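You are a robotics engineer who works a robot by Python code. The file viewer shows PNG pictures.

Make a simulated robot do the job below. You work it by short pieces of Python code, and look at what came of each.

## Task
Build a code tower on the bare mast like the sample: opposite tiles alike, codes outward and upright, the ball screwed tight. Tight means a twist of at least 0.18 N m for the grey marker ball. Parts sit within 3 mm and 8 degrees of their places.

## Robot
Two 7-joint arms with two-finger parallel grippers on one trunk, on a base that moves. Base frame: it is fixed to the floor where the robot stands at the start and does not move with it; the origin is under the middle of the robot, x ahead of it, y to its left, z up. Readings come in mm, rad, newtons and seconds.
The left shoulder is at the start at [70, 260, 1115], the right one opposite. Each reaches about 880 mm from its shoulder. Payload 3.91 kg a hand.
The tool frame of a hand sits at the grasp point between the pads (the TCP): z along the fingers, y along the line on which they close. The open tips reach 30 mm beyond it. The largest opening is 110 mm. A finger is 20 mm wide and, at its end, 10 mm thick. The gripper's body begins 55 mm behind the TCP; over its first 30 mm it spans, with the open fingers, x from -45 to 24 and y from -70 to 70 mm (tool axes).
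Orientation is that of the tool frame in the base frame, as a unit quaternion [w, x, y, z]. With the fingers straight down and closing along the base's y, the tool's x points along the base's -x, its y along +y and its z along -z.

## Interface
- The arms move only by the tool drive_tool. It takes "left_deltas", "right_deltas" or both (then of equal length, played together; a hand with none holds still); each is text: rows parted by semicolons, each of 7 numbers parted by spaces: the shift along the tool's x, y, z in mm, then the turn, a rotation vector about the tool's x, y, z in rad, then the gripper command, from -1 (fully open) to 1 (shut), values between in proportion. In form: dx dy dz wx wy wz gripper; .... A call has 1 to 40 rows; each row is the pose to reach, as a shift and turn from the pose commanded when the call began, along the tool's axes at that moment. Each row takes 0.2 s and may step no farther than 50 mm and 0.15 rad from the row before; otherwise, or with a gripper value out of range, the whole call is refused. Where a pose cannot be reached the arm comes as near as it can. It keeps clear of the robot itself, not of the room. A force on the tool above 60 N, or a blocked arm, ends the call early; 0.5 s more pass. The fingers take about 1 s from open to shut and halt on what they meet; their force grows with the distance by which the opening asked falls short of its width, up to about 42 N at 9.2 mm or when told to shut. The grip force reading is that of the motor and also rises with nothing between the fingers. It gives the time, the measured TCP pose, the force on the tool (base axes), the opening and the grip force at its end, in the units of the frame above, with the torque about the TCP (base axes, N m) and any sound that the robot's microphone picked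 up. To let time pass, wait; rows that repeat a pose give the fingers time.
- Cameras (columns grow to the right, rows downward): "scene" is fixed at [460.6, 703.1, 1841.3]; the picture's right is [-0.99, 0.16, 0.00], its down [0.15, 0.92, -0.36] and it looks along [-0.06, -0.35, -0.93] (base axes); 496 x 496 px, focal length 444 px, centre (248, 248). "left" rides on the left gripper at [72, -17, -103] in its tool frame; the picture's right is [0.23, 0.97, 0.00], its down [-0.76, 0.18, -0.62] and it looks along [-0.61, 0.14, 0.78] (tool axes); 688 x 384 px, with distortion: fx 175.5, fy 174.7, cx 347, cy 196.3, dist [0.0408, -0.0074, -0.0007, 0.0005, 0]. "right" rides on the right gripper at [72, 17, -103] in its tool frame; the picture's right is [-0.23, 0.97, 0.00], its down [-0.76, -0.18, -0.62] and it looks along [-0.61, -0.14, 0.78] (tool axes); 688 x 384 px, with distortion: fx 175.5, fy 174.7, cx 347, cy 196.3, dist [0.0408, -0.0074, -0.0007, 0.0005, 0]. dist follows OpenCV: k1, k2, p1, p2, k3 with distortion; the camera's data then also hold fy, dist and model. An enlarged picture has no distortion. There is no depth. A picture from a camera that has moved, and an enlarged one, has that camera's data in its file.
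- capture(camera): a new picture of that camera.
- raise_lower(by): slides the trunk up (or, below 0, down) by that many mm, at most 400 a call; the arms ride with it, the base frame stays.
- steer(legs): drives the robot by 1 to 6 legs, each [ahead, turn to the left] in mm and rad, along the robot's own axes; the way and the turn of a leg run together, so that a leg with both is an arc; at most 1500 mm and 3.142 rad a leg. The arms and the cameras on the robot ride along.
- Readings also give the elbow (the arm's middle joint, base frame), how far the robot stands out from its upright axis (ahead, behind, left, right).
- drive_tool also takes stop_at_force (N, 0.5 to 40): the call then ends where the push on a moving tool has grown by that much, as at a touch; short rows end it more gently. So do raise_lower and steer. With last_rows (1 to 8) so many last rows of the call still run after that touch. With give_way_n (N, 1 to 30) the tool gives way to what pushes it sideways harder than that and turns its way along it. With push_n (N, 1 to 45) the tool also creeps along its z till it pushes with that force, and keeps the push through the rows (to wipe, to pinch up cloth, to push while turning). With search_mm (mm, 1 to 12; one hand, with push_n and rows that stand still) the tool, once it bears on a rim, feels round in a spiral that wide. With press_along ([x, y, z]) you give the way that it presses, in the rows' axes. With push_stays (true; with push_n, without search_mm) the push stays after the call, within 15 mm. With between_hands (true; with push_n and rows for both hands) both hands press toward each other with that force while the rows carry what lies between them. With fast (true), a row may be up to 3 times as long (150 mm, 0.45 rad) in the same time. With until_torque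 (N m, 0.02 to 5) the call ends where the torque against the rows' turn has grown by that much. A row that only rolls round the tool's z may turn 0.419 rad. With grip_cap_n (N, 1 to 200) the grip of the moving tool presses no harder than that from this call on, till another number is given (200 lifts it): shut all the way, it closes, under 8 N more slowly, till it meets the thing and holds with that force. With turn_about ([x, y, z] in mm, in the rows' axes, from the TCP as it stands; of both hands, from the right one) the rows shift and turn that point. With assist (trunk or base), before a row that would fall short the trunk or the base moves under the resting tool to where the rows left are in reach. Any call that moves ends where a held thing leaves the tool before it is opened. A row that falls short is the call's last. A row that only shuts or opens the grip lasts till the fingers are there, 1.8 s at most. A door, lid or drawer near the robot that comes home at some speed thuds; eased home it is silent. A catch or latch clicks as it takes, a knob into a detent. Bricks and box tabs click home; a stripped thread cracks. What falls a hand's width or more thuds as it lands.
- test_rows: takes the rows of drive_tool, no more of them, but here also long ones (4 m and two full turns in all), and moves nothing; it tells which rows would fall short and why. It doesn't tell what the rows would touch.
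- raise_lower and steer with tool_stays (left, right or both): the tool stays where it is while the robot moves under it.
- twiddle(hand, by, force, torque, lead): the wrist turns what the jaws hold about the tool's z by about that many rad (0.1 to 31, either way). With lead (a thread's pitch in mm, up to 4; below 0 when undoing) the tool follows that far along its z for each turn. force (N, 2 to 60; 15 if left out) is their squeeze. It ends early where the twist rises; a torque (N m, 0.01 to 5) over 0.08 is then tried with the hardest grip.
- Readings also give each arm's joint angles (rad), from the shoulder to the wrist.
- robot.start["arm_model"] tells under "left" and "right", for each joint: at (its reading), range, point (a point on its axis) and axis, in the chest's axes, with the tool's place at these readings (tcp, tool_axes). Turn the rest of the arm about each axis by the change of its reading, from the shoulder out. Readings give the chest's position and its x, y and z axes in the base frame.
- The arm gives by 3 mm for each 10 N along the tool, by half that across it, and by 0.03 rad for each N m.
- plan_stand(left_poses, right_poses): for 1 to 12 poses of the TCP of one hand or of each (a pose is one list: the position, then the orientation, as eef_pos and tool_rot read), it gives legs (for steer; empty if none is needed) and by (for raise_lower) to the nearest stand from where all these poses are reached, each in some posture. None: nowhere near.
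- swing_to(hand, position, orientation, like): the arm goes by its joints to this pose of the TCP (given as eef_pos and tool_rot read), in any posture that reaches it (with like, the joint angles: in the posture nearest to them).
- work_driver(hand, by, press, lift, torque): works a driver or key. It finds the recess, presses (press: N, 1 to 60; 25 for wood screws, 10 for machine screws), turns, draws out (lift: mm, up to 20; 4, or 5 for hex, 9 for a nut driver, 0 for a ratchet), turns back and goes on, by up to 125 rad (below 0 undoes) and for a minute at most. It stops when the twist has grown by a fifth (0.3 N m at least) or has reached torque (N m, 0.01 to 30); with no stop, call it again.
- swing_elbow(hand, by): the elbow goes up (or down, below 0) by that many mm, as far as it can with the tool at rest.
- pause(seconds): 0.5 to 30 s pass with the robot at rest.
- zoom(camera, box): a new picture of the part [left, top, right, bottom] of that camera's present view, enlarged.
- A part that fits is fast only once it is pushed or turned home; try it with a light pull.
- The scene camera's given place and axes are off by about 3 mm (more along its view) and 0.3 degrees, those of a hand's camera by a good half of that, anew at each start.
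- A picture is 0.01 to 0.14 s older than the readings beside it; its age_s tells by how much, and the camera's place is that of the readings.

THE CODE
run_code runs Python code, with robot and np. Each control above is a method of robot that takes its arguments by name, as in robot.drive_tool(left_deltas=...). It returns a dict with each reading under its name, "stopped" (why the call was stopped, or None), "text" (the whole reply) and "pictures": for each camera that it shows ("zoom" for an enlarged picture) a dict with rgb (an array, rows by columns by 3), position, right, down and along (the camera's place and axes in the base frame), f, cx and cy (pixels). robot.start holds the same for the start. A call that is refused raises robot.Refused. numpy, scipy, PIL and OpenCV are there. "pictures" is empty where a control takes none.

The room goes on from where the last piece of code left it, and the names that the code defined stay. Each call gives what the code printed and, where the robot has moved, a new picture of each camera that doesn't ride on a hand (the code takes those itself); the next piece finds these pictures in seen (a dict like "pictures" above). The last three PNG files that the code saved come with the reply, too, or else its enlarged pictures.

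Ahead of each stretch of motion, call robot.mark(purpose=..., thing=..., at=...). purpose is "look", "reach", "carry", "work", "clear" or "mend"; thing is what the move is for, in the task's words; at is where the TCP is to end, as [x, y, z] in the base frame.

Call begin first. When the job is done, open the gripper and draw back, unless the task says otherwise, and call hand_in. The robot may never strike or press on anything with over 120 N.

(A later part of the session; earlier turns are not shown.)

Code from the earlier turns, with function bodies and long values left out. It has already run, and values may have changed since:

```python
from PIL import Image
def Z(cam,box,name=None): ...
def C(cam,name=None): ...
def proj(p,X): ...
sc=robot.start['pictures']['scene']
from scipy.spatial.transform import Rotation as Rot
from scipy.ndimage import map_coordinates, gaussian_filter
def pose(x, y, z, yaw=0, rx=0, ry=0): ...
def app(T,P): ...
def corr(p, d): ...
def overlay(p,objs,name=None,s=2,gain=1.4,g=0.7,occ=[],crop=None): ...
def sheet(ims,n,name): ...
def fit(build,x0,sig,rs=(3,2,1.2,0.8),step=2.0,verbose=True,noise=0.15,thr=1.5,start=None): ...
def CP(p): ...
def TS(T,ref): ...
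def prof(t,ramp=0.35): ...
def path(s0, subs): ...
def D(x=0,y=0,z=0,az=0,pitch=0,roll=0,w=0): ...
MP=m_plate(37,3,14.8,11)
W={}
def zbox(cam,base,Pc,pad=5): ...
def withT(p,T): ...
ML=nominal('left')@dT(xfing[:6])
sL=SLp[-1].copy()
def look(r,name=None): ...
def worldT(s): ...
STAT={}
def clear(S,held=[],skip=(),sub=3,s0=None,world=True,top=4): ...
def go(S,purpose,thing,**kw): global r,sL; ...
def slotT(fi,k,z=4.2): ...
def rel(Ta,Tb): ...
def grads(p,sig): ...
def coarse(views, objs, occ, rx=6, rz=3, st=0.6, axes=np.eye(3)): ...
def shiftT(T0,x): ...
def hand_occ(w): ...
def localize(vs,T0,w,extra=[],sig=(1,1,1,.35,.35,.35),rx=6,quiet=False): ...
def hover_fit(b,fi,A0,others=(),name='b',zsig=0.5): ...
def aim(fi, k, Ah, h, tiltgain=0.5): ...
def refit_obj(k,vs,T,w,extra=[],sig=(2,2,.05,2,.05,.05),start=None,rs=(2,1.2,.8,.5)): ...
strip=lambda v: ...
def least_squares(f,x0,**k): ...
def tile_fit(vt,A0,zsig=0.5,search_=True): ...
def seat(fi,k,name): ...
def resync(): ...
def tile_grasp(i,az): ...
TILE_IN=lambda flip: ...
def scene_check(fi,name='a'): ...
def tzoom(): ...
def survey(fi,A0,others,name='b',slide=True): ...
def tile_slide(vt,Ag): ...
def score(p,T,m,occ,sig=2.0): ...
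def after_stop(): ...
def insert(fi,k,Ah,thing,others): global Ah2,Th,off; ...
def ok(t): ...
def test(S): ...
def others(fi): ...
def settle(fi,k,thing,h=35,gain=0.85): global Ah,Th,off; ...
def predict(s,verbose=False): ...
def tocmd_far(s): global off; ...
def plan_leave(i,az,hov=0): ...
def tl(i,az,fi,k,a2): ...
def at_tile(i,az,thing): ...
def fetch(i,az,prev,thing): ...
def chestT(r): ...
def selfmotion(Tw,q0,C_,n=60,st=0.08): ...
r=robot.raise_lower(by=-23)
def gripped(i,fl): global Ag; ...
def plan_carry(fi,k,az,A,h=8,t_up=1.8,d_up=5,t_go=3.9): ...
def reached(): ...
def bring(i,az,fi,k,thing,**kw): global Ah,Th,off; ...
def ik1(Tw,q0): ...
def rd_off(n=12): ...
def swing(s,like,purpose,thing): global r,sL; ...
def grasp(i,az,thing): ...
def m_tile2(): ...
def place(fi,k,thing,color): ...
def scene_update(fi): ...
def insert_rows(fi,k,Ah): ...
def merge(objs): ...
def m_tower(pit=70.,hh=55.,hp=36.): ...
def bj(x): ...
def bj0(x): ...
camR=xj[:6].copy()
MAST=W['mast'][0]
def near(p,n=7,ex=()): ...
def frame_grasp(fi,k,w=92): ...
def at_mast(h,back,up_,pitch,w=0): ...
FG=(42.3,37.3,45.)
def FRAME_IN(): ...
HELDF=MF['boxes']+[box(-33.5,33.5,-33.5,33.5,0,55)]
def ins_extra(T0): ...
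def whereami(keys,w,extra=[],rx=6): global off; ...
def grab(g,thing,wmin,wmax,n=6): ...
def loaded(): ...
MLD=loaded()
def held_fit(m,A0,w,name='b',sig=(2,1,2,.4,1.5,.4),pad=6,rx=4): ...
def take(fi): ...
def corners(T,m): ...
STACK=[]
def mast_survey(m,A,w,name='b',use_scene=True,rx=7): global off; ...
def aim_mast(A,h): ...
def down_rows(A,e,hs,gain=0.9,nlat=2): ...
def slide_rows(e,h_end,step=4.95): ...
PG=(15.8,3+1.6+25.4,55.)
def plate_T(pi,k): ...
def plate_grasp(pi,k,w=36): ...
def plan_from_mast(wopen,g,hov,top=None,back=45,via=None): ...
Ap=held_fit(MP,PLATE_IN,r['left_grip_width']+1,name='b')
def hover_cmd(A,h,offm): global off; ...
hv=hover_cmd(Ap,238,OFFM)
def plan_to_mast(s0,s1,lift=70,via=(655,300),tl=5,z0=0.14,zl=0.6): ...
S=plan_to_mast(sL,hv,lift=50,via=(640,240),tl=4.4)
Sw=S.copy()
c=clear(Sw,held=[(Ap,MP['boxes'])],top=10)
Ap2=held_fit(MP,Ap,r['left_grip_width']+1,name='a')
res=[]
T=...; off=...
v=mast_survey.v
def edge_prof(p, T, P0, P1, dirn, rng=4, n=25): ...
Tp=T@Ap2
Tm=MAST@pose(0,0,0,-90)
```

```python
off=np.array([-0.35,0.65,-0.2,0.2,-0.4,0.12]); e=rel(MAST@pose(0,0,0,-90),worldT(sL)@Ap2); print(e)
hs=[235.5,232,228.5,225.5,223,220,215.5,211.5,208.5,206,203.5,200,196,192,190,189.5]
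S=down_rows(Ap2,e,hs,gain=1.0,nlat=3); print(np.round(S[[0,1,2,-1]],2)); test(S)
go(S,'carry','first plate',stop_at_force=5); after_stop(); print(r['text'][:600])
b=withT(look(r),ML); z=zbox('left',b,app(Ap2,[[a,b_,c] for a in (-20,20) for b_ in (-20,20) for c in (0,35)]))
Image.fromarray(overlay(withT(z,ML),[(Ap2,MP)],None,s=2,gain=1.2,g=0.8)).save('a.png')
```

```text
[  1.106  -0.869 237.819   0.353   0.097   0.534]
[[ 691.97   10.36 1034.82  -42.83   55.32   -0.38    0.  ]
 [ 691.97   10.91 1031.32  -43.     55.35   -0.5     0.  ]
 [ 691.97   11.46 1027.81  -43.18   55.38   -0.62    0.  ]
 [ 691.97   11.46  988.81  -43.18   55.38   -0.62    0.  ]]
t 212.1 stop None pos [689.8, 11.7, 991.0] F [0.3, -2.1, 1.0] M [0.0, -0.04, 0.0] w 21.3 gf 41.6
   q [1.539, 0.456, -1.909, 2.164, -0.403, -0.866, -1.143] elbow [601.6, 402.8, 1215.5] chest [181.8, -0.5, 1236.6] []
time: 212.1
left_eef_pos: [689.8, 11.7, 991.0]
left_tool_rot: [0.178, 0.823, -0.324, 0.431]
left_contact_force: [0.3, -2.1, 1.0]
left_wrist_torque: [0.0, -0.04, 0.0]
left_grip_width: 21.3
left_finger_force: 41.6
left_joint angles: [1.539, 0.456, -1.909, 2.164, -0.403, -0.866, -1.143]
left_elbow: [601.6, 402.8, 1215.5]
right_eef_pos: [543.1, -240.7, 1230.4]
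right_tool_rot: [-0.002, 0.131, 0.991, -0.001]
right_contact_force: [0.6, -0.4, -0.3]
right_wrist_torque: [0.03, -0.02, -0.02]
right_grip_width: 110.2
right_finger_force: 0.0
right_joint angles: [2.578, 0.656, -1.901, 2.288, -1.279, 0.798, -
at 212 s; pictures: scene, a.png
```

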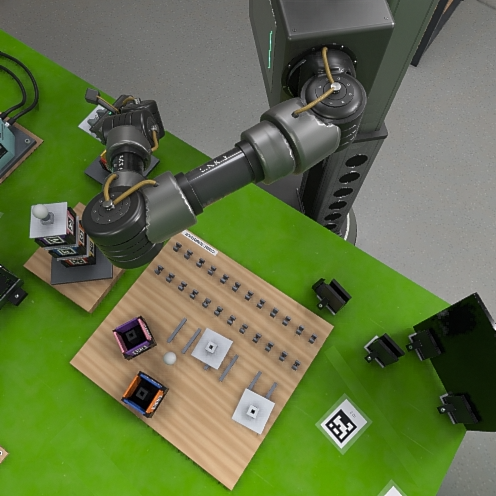

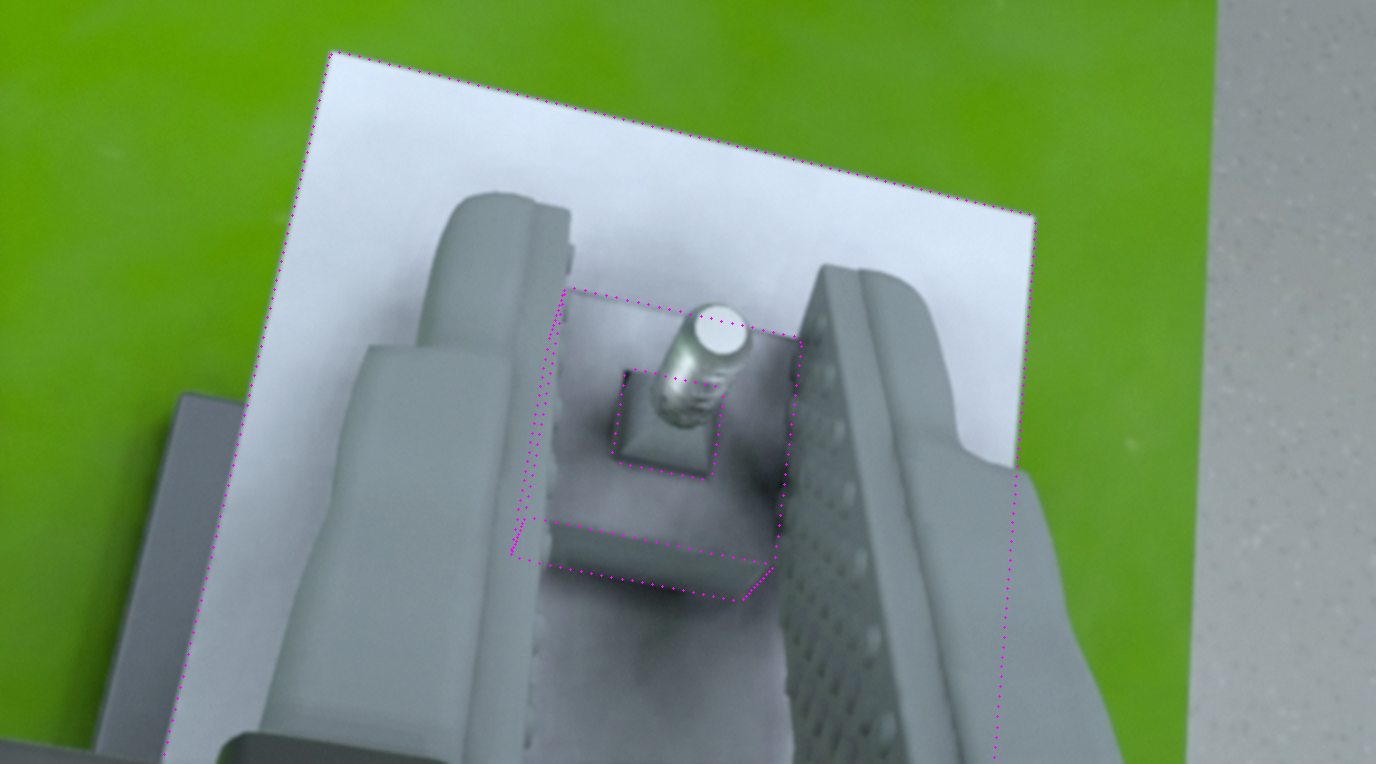

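```python
T,e=mast_survey(MP,Ap2,22,name=None,use_scene=False,rx=3)
S=slide_rows(e,55.0); n=len(S); S[:,1]-=0.7*np.minimum(1,np.arange(1,n+1)/3)
Sw=S.copy(); Sw[:,6]=22; print(n,clear(Sw,top=5)); test(S)
go(S,'carry','first plate',stop_at_force=9); after_stop()
T,e=mast_survey(MP,Ap2,22,use_scene=False,rx=3)
```

```text
coarse [-0.9 -0.2  0. ] (np.float64(3.57), np.float64(3.51))
  n 1348 med 0.19 inl 0.77 [(0, 0, 478, 0.22), (0, 2, 362, 0.27), (1, 1, 228, 0.14), (2, 3, 182, 0.14), (3, 1, 49, 0.33), (4, 0, 49, 0.11)]
  off [-1.618  0.341  0.087  0.167 -0.525 -0.137] was [-0.35  0.65 -0.2   0.2  -0.4   0.12]
on the mast axes [ -0.645  -1.133 189.816   0.063  -0.113  -0.258]
31 [(('hand', 's0'), (3.2, 30.0)), (('hand', 'mast'), (5.7, 30.0)), (('hand', 'stud'), (6.7, 1.7))]
t 218.5 stop None pos [690.8, 9.6, 857.9] F [0.3, 1.7, 7.1] M [0.06, -0.04, -0.03] w 21.3 gf 42.1
   q [1.203, 0.443, -2.035, 1.916, 0.145, -0.799, -1.716] elbow [573.4, 396.8, 1097.8] chest [180.8, 0.0, 1238.8] []
  coarse [-0.2 -0.2  3. ] (np.float64(3.34), np.float64(3.21))
  n 1982 med 0.18 inl 0.76 [(0, 0, 448, 0.25), (0, 2, 153, 0.13), (1, 1, 1076, 0.18), (2, 3, 184, 0.07), (3, 0, 121, 0.18)]
  off [-1.563  0.265  3.752  0.305 -0.891  0.015] was [-1.618  0.341  0.087  0.167 -0.525 -0.137]
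on the mast axes [ 0.019 -1.434 57.707  0.416 -0.281 -0.105]
at 219 s; pictures: scene, b.png
```

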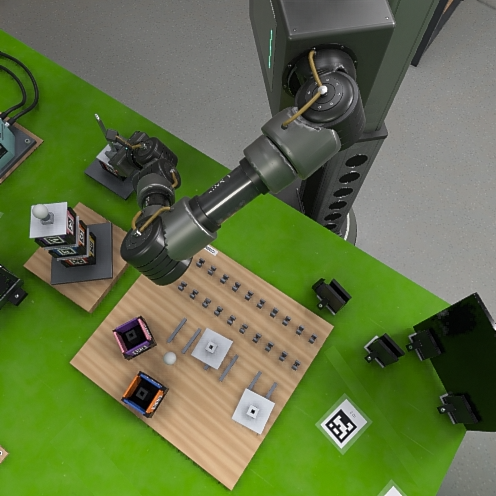

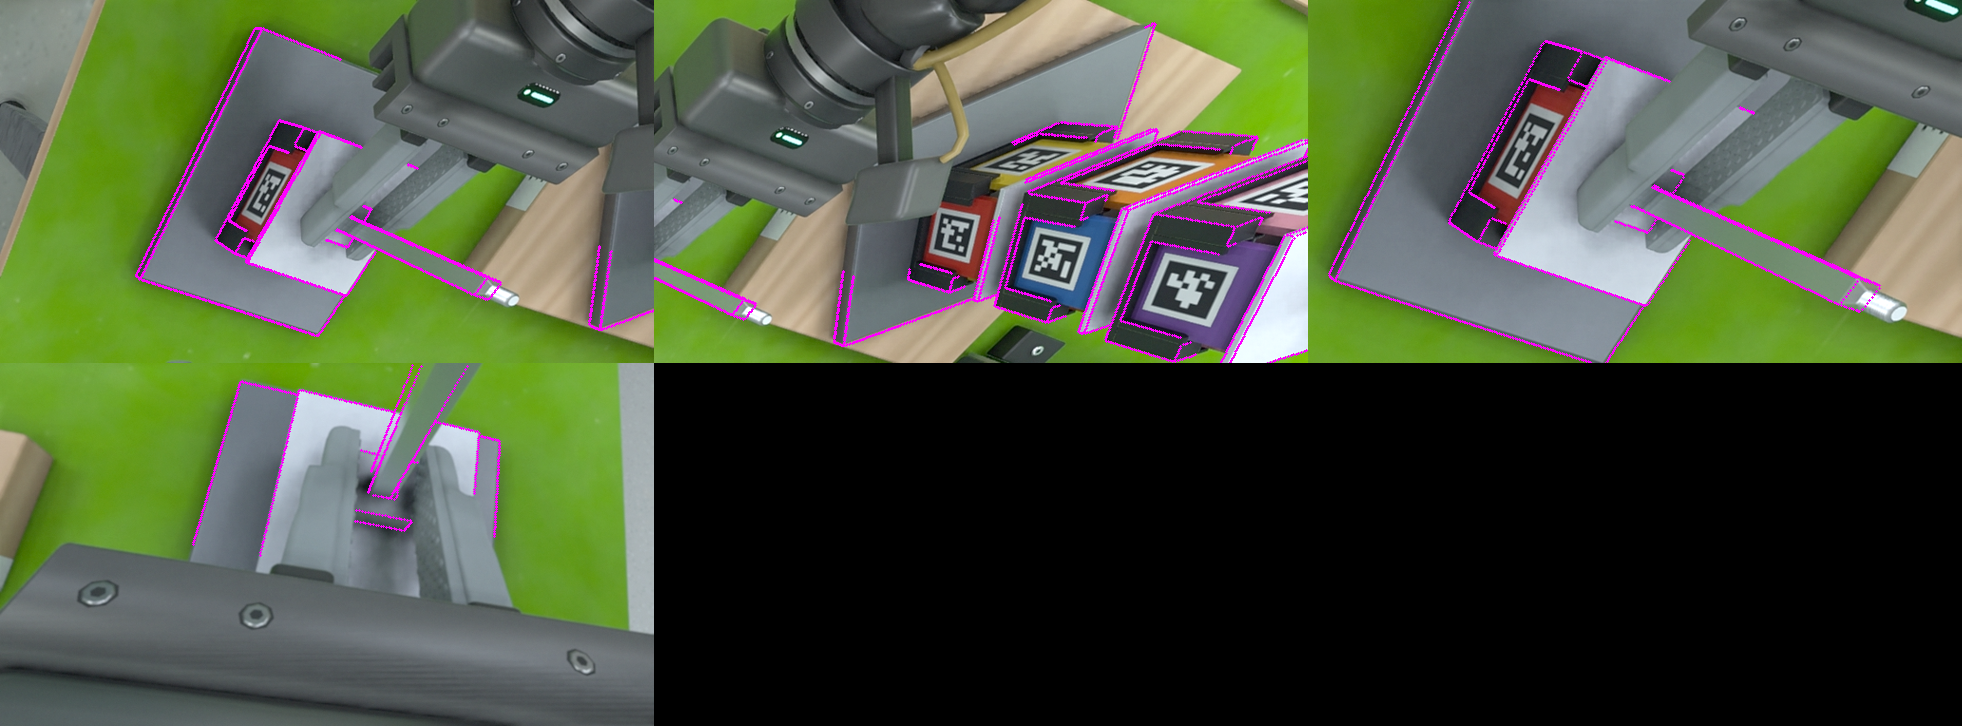

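```python
def stack_survey(h,m=MP,name='a',scene=False,occ=[],sig=(.3,.3,3,1,.3,.3)):
    br=C('right'); br['cam']='right'; cr=corr(br,camR); Tm=MAST@pose(0,0,0,-90)
    fixed=[tuple(W['mast']),tuple(W['sample'])]+STACK; nf=len(fixed); st=list(range(2,nf))
    base=app(MAST,[[a,b_,0] for a in (-75,75) for b_ in (-75,75)]); top=app(MAST,[[0,0,225]])
    R_=[dict(zbox('right',cr,np.vstack([base,top]),pad=6),only=[0]+st),dict(zbox('right',cr,corners(*W['sample'])[[0,2,4,6]]),only=[1]),dict(zbox('right',cr,corners(Tm@pose(0,0,h),m),pad=8),only=[0,nf]+st)]
    Sv=[dict(CP(zbox('scene',CP(sc),np.vstack([base,top]),pad=3)),only=[0,nf]+st)] if scene else []
    def bd(x):
        return [corr(v,x[6:12]) for v in R_]+[corr(v,np.r_[x[12:15],0,0,0]) for v in Sv],fixed+[(Tm@pose(0,0,h)@pose(*x[:6]),m)],occ
    x=np.r_[np.zeros(6),camR,0,0,0]; out=[]
    for dz in (0,1.5):
        s0=x.copy(); s0[2]=dz
        y=fit(bd,x,list(sig)+[1,1,1,.1,.1,.1]+[1 if scene else 0]*3,rs=(1.2,.8,.5),step=2,verbose=False,start=s0); print('  part',y[:6]+[0,0,h,0,0,0],'sd',fit.sd[:6],'n %d med %.2f inl %.2f'%fit.q,y[12:])
    v,ob,oc=bd(y); sheet([overlay(q,ob,None,s=1.4,occ=oc,gain=1.3,g=0.7) for q in v[2:]],2,name); return v,ob
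v,ob=stack_survey(55,occ=[(T,hand_occ(22))])
print('right top edge',edge_prof(v[2],ob[-1][0],[35,-37,3],[-25,-37,3],[0,1,0]))
Tf=STACK[0][0]
print('frame floor right edge',edge_prof(v[2],Tf,[22,-37,4.2],[-22,-37,4.2],[0,1,0]))
print('frame post top',edge_prof(v[2],Tf,[35,-37,36],[28,-37,36],[0,1,0]),edge_prof(v[2],Tf,[-35,-37,36],[-28,-37,36],[0,1,0]))
```

```text
part [ 0.091 -0.548 56.018 -0.167 -0.02  -0.356] sd [0.042 0.209 0.363 0.082 0.149 0.194] n 2704 med 0.18 inl 0.75 [0. 0. 0.]
  part [ 0.072 -0.552 55.995 -0.17  -0.013 -0.356] sd [0.042 0.209 0.361 0.082 0.149 0.193] n 2702 med 0.18 inl 0.76 [0. 0. 0.]
right top edge [(np.float64(-1.8), np.float64(10.0)), (np.float64(-0.3), np.float64(2.8))]
frame floor right edge [(np.float64(-2.2), np.float64(-2.8))]
frame post top [(np.float64(-0.2), np.float64(1.2))] []
at 219 s; pictures: a.png
```

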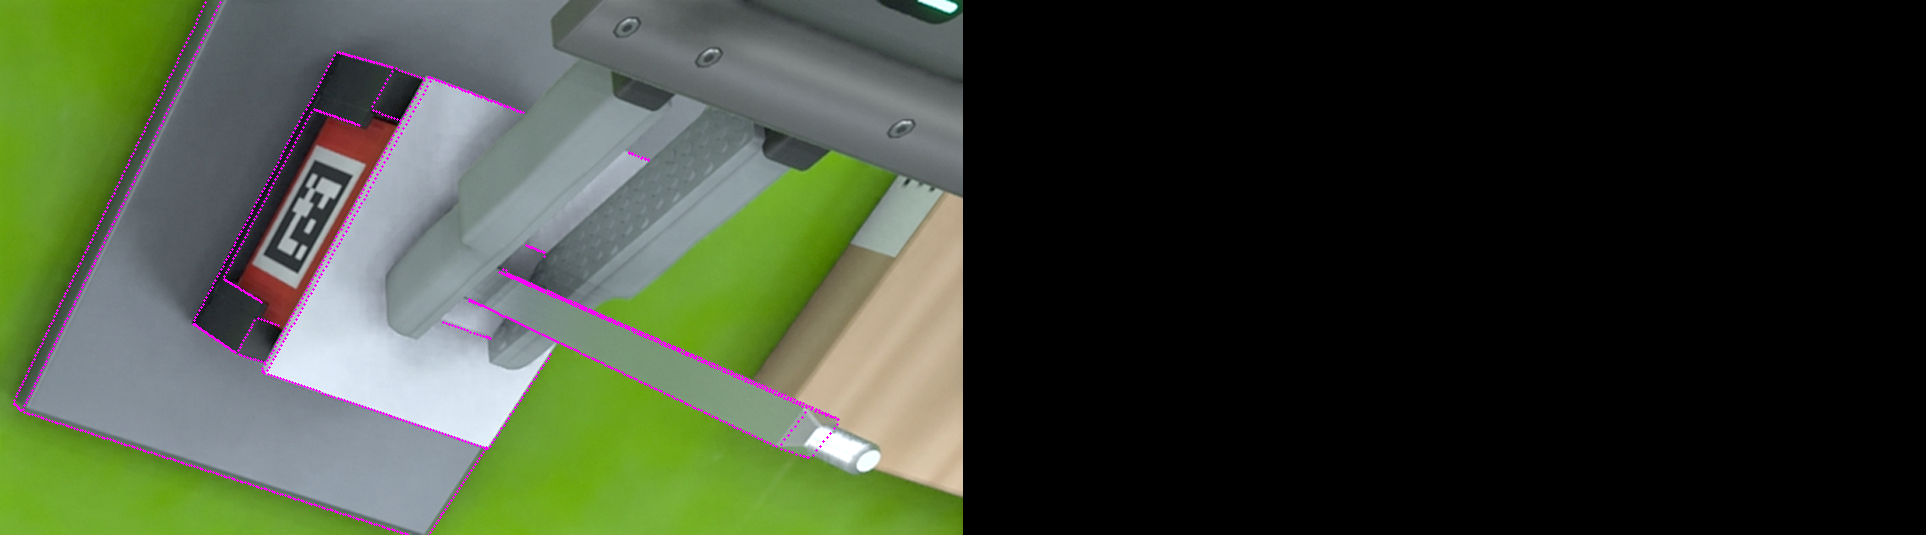

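```python
Tpl=MAST@pose(0,0,55.8,-90); STACK.append((Tpl,MP)); STAT['s1']=[Tpl,MP['boxes']]
off=np.array([-1.0,1.4,1.2,0.15,-0.5,0])
g=frame_grasp(13,3,88); print(g, np.round(W[13][0][:3,3],1), np.round(W[12][0][:3,3],1))
s_keep=sL.copy(); sL=sL+D(z=1.8)
o,S=plan_from_mast(36,g,56,top=900,back=45); sL=s_keep
print(np.round(o,1)); print(np.round(S,1))
print(clear(S,s0=o,top=8)); test(np.vstack([o,S]))
```

```text
[650.86  645.176 802.25  -40.016  45.      0.     88.   ] [683.3 618.  765. ] [697.7 487.  765. ]
[692.   10.8 854.8 -43.2  55.4  -0.6  36. ]
[[690.4  12.3 857.  -43.2  55.4  -0.6  36. ]
 [681.9  20.2 868.6 -43.2  55.4  -0.6  36. ]
 [669.2  32.6 886.1 -43.2  55.4  -0.6  36. ]
 [660.6  50.4 897.8 -43.1  55.2  -0.6  36. ]
 [658.7  80.  900.  -43.   54.7  -0.6  36.2]
 [658.2 117.6 900.  -42.8  54.   -0.6  40.7]
 [657.8 155.5 900.  -42.6  53.4  -0.6  53.5]
 [657.3 193.5 900.  -42.4  52.7  -0.6  70.5]
 [656.9 231.5 899.8 -42.2  52.   -0.6  83.3]
 [656.4 269.5 898.2 -42.   51.3  -0.6  87.8]
 [655.9 307.5 894.8 -41.8  50.7  -0.5  88. ]
 [655.5 345.5 891.  -41.6  50.   -0.5  88. ]
 [655.  383.5 887.2 -41.4  49.3  -0.5  88. ]
 [654.6 421.5 883.3 -41.2  48.7  -0.5  88. ]
 [654.1 459.5 879.5 -41.   48.   -0.5  88. ]
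 [653.6 497.5 875.7 -40.8  47.3  -0.5  88. ]
 [653.2 535.5 871.8 -40.6  46.6  -0.5  88. ]
 [652.7 573.5 868.  -40.4  46.   -0.5  88. ]
 [652.3 610.6 864.1 -40.2  45.3  -0.4  88. ]
 [652.  636.1 860.4 -40.1  44.9  -0.4  88. ]
 [651.9 643.6 857.8 -40.   44.7  -0.4  88. ]
 [651.9 643.8 857.1 -40.   44.7  -0.4  88. ]
 [651.9 643.8 857.  -40.   44.7  -0.4  88. ]]
[(('hand', 's1'), (2.6, 0.0)), (('hand', 's0'), (6.1, 0.0)), (('hand', 'mast'), (13.8, 1.7)), (('hand', 'in13_0'), (15.5, 20.3)), (('hand', 'in13_2'), (15.6, 22.0)), (('hand', 13), (18.5, 18.7)), (('hand', 'in13_1'), (19.8, 20.0)), (('hand', 'in13_3'), (24.1, 17.7))]
at 219 s; pictures: scene
```

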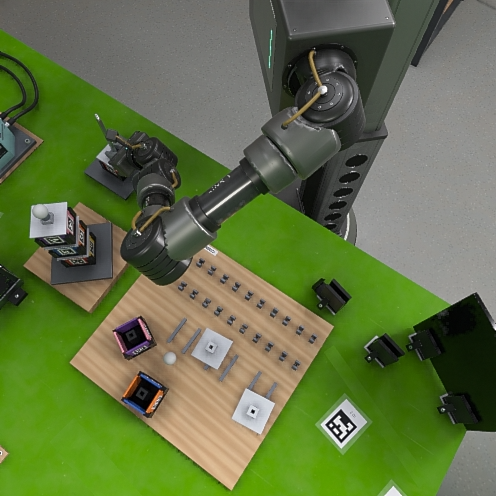

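```python
o1=o.copy(); o1[6]=0; o1[2]-=0.3
go(np.vstack([o1,o]),'clear','first plate'); reached()
go(S,'reach','second frame'); reached()
T=whereami([13,12,16],88)
v,ob,oc=localize.bd(); print([q['key'] for q in v])
sheet([overlay(q,ob,None,s=1.4,occ=oc,gain=1.4,g=0.7) for q in v[:2]],2,'a')
vv,obb=stack_survey(55.8,name='b',scene=True) if False else (None,None)
```

```text
t 219.4 stop None pos [689.7, 10.7, 856.3] F [-0.2, -0.6, 3.3] M [0.02, -0.06, 0.0] w 36.5 gf 0.0
   q [1.203, 0.443, -2.035, 1.92, 0.141, -0.805, -1.716] elbow [573.2, 399.6, 1098.1] chest [181.3, 0.2, 1238.6] []
t 224.1 stop None pos [650.6, 644.2, 859.3] F [0.8, -0.3, -0.2] M [0.01, 0.06, 0.0] w 87.4 gf 0.0
   q [1.33, 1.382, -2.131, 1.169, -0.094, 0.728, -2.018] elbow [337.2, 628.0, 1202.2] chest [181.9, -0.7, 1238.7] []
  coarse [-1.2  3.   1. ] (np.float64(3.0), np.float64(2.35)) fit n 601 med 0.15 inl 0.92 [(13, 0.13), (12, 0.17), (16, 0.21)]
  off [-2.079  4.632  2.113  0.055 -0.33   0.041] was [-1.    1.4   1.2   0.15 -0.5   0.  ]
[13, 12, 16]
at 224 s; pictures: scene, a.png
```

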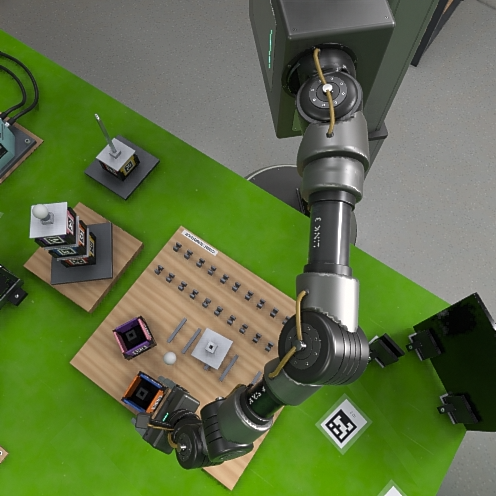

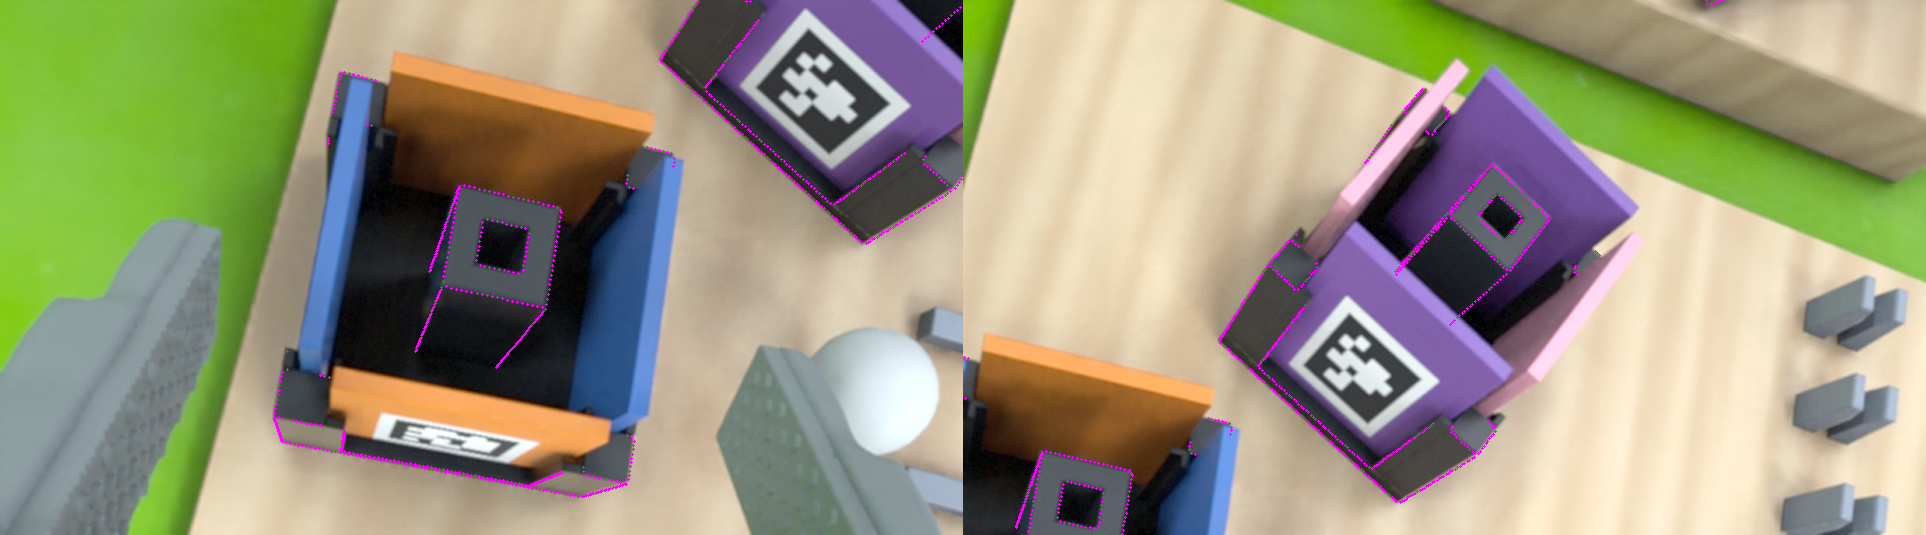

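```python
Tn=refit_obj(13,[v[0]],T,88,sig=(2,2,.3,2,.05,.05)); W[13][0]=Tn
g=frame_grasp(13,3,88); print(g)
grab(g,'second frame',70,76)
A13=held_fit(MLD,FRAME_IN(),r['left_grip_width']+1,name='b'); print(rel(FRAME_IN(),A13))
```

```text
n 469 med|e| 0.12 inl 0.95
  moved [ 0.136  0.047  0.008  0.083  0.016 -0.052]
[650.872 645.263 802.259 -39.933  45.      0.     88.   ]
[(('hand', 13), (6.8, 5.0)), (('hand', 'board'), (9.0, 5.0)), (('hand', 'in13_2'), (9.8, 1.3)), (('hand', 'in13_0'), (10.6, 5.0))]
t 226.7 stop None pos [649.6, 639.9, 802.1] F [-0.5, 0.1, 0.3] M [0.01, -0.02, -0.03] w 73.7 gf 41.7
   q [1.066, 1.272, -2.054, 1.03, 0.138, 0.735, -1.915] elbow [361.8, 617.2, 1162.8] chest [181.8, -0.8, 1238.7] []
  in hand [-0.607  0.239  0.791  0.382 -0.35   0.857] sd [0.035 0.032 0.1   0.08  0.074 0.051] n 579 med 0.16 inl 0.88
[-0.486  0.373  0.792  0.382 -0.35   0.857]
at 227 s; pictures: scene, b.png
```

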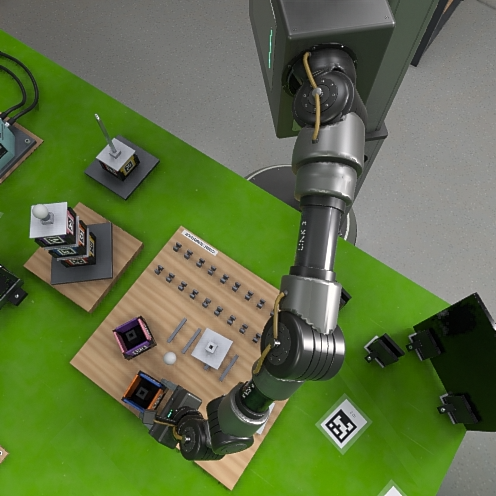

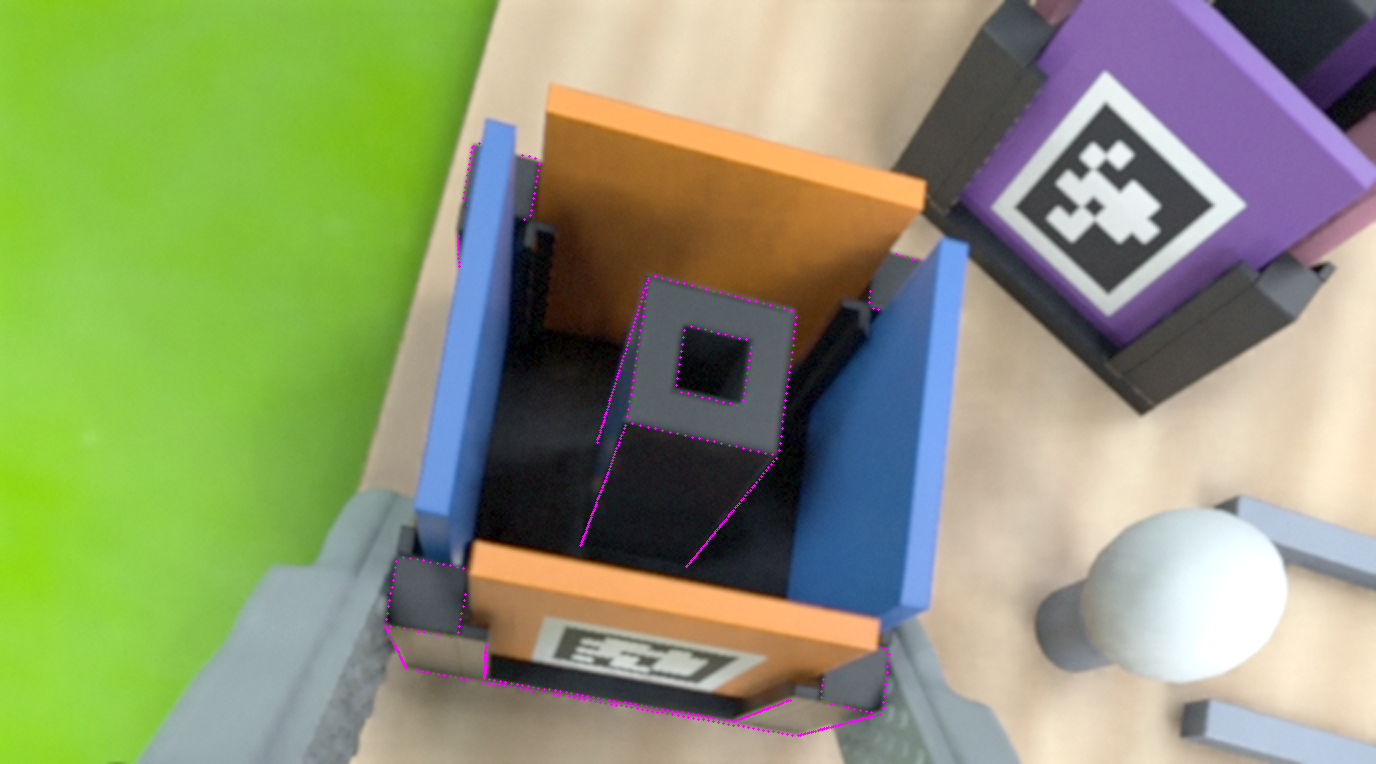

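```python
take(13)
OFFM=[-0.8,1.5,0.3,0.15,-0.4,0.05]
def hover_cmd(A,h,offm,Gr=PG):
    ref=at_mast(h,*Gr); o_=np.array(offm,float)
    T=MAST@pose(0,0,h,-90)@np.linalg.inv(A); T[:3,3]-=o_[:3]; T[:3,:3]=Rot.from_rotvec(-np.radians(o_[3:6])).as_matrix()@T[:3,:3]
    return np.r_[TS(T,ref),0]
hv=hover_cmd(A13,240,OFFM,FG); print(hv)
S=plan_to_mast(sL,hv,lift=85,via=(635,320),tl=5.5,z0=0.15,zl=0.6)
Sw=S.copy(); Sw[:,6]=74
print(np.round(S[:,:4],1)); c=clear(Sw,held=[(A13,HELDF)],top=10); print(c); test(S)
assert min(d[0] for k,d in c if k[1] not in('board','table'))>11
go(S,'carry','second frame'); reached()
A13b=held_fit(MLD,A13,r['left_grip_width']+1,name='a'); print(rel(A13,A13b))
off=np.array(OFFM); T,e=mast_survey(MLD,A13b,74,rx=4)
```

```text
[ 673.108   29.479 1045.785  -44.65    44.474   -0.772    0.   ]
[[ 653.   640.6  802.1  -40. ]
 [ 653.   640.6  813.7  -40. ]
 [ 653.   640.6  836.1  -40. ]
 [ 652.9  640.6  861.4  -40. ]
 [ 652.5  637.   879.   -40. ]
 [ 650.6  622.7  884.9  -40.1]
 [ 647.3  596.2  885.1  -40.3]
 [ 643.7  563.   885.7  -40.6]
 [ 640.6  529.1  889.5  -41. ]
 [ 638.1  495.2  898.6  -41.4]
 [ 636.2  461.3  913.4  -41.7]
 [ 634.9  427.3  932.4  -42.1]
 [ 634.2  393.3  952.5  -42.5]
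 [ 634.2  359.3  972.7  -42.9]
 [ 634.8  325.3  992.9  -43.2]
 [ 636.2  291.3 1012.5  -43.6]
 [ 638.3  257.4 1028.7  -44. ]
 [ 641.1  223.5 1039.5  -44.3]
 [ 644.7  189.7 1044.6  -44.5]
 [ 649.1  156.  1045.8  -44.6]
 [ 654.3  122.4 1045.8  -44.6]
 [ 660.3   89.  1045.8  -44.6]
 [ 666.5   58.5 1045.8  -44.6]
 [ 671.    38.3 1045.8  -44.6]
 [ 672.9   30.3 1045.8  -44.6]
 [ 673.1   29.5 1045.8  -44.6]]
[(('load', 'board'), (2.3, 0.0)), (('load', 'table'), (7.7, 0.0)), (('hand', 'board'), (11.0, 0.0)), (('load', 'stud'), (15.8, 22.7)), (('hand', 'table'), (16.4, 0.0)), (('load', 'sample'), (53.8, 16.7))]
t 232.2 stop None pos [670.9, 30.1, 1047.8] F [-0.4, 0.0, -0.6] M [0.03, 0.02, 0.0] w 73.7 gf 41.1
   q [1.806, 0.403, -1.854, 2.243, -0.836, -0.595, -0.658] elbow [601.3, 380.1, 1313.0] chest [182.0, -0.8, 1239.0] []
  in hand [ 0.271  0.001 -0.282  0.037 -0.187 -0.03 ] sd [0.035 0.036 0.107 0.083 0.078 0.056] n 573 med 0.15 inl 0.88
[ 0.336  0.013 -0.282  0.037 -0.187 -0.03 ]
  coarse [0.2 0.9 1. ] (np.float64(3.28), np.float64(2.82))
  n 2520 med 0.21 inl 0.76 [(0, 0, 507, 0.27), (0, 2, 165, 0.16), (0, 3, 281, 0.27), (1, 1, 455, 0.15), (2, 4, 248, 0.2), (3, 1, 539, 0.18), (4, 0, 49, 0.16), (4, 2, 71, 0.26), (4, 3, 133, 0.4), (5, 4, 72, 0.09)]
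  off [-0.532  2.665  1.044  0.18  -0.325  0.104] was [-0.8   1.5   0.3   0.15 -0.4   0.05]
on the mast axes [ -0.324   1.061 240.407   0.007  -0.112   0.024]
at 232 s; pictures: scene, a.png, b.png
```

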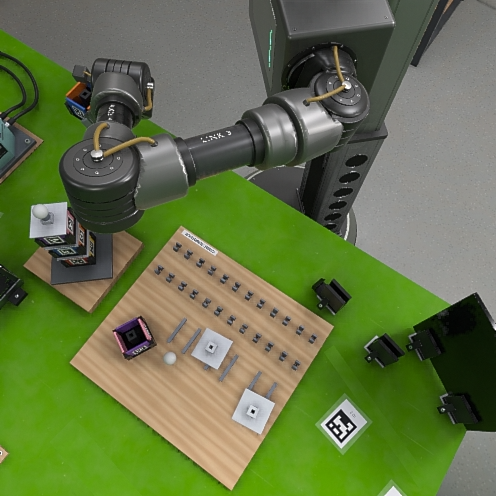

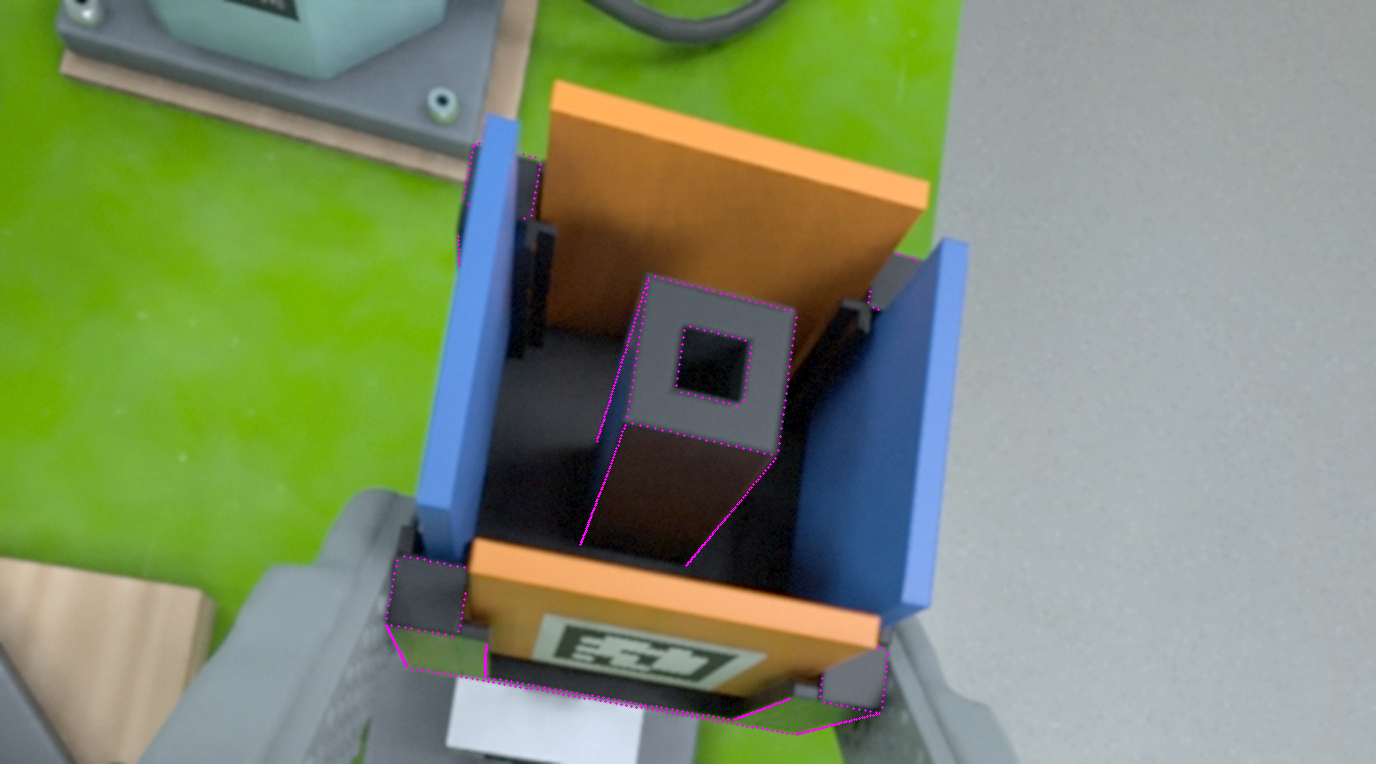

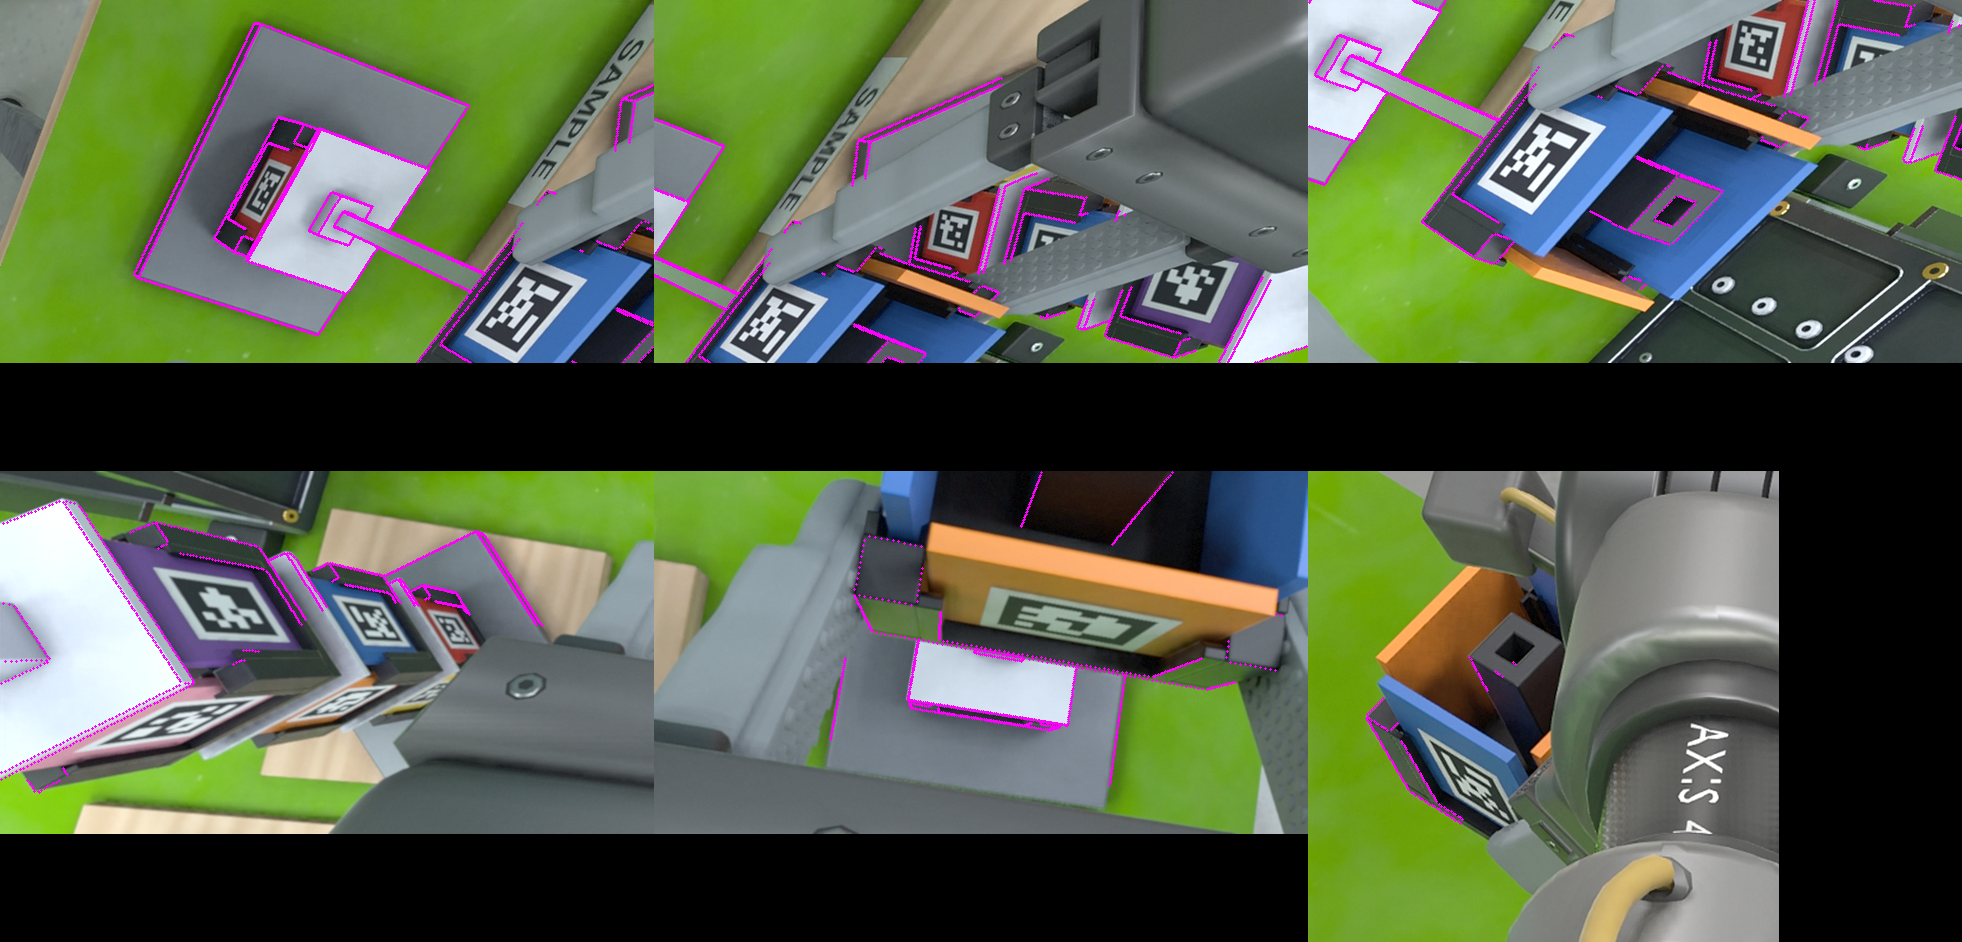

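```python
hs=[238,234,229.5,226,223,219.5,215,211,208,205.5,203,199.5,195.5,192,190.5,190]
S=down_rows(A13b,e,hs,gain=0.7,nlat=3); print(np.round(S[[0,2,-1]],2)); test(S)
go(S,'carry','second frame',stop_at_force=5); after_stop()
T,e=mast_survey(MLD,A13b,74,rx=3,name=None); print(r['stopped'])
```

```text
[[ 673.01   29.24 1043.4   -44.66   44.45   -0.77    0.  ]
 [ 672.81   28.76 1034.96  -44.67   44.4    -0.78    0.  ]
 [ 672.81   28.76  995.46  -44.67   44.4    -0.78    0.  ]]
t 235.9 stop None pos [670.2, 27.9, 996.7] F [0.0, 0.0, -1.3] M [0.08, 0.07, 0.02] w 73.7 gf 41.9
   q [1.663, 0.408, -1.88, 2.203, -0.764, -0.698, -0.798] elbow [609.8, 386.3, 1265.7] chest [182.1, -0.9, 1239.0] []
  coarse [-0.9 -0.2  0. ] (np.float64(3.34), np.float64(2.97))
  n 2310 med 0.22 inl 0.71 [(0, 0, 444, 0.22), (0, 2, 166, 0.17), (0, 3, 282, 0.27), (1, 1, 379, 0.14), (2, 4, 262, 0.15), (3, 1, 496, 0.48), (4, 0, 39, 0.08), (4, 2, 76, 0.14), (4, 3, 95, 0.42), (5, 4, 71, 0.08)]
  off [-1.244  2.319  0.638  0.128 -0.428  0.134] was [-0.532  2.665  1.044  0.18  -0.325  0.104]
on the mast axes [ -0.3    -0.38  189.699   0.036  -0.145   0.037]
None
at 236 s; pictures: scene, 994_zoom.png, 995_zoom.png, 996_zoom.png
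```

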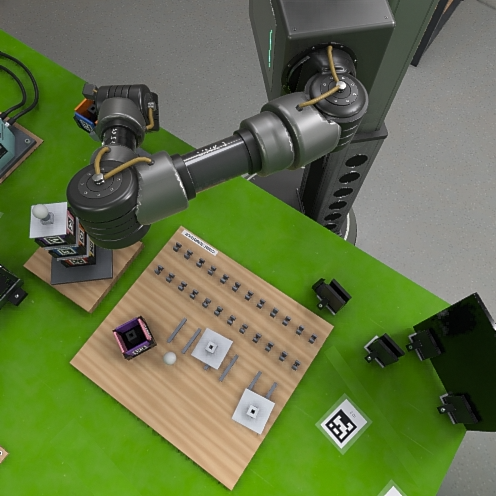

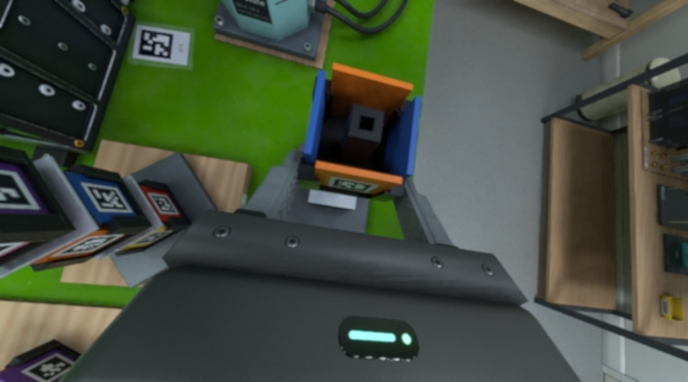

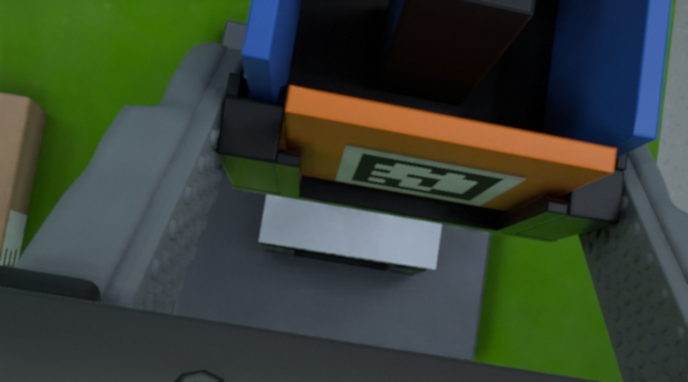

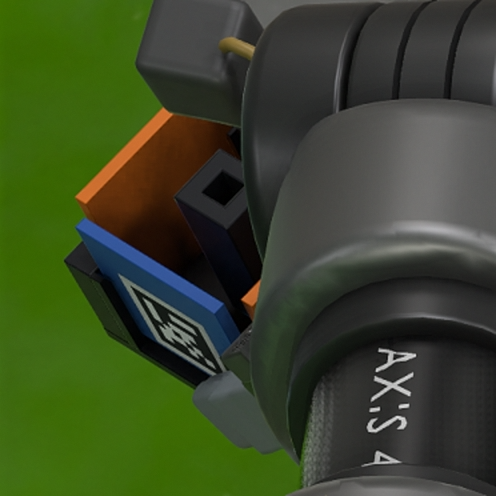

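```python
S=slide_rows(e,70.6); Sw=S.copy(); Sw[:,6]=74; print(len(S),clear(Sw,top=5)); test(S)
go(S,'carry','second frame',stop_at_force=9); after_stop()
T,e=mast_survey(MLD,A13b,74,use_scene=False,rx=3)
```

```text
27 [(('hand', 's1'), (19.2, 26.0)), (('hand', 's0'), (23.0, 26.0)), (('hand', 'mast'), (33.9, 1.0))]
t 241.5 stop None pos [670.8, 29.4, 877.8] F [0.1, 0.2, 1.4] M [0.02, -0.06, -0.01] w 73.7 gf 42.0
   q [1.347, 0.442, -1.963, 2.023, -0.386, -0.801, -1.286] elbow [594.7, 395.7, 1150.4] chest [181.8, -0.9, 1238.7] []
  coarse [-0.2 -0.9  3. ] (np.float64(3.31), np.float64(3.19))
  n 2067 med 0.20 inl 0.77 [(0, 0, 456, 0.27), (0, 2, 163, 0.19), (0, 3, 89, 0.29), (1, 1, 779, 0.19), (2, 4, 297, 0.13), (3, 0, 100, 0.15), (3, 2, 107, 0.16), (3, 3, 76, 0.32)]
  off [-0.409  2.271  1.69   0.237 -0.247  0.068] was [-1.244  2.319  0.638  0.128 -0.428  0.134]
on the mast axes [ 0.201  0.084 70.501 -0.011  0.063 -0.029]
at 242 s; pictures: scene, b.png
```

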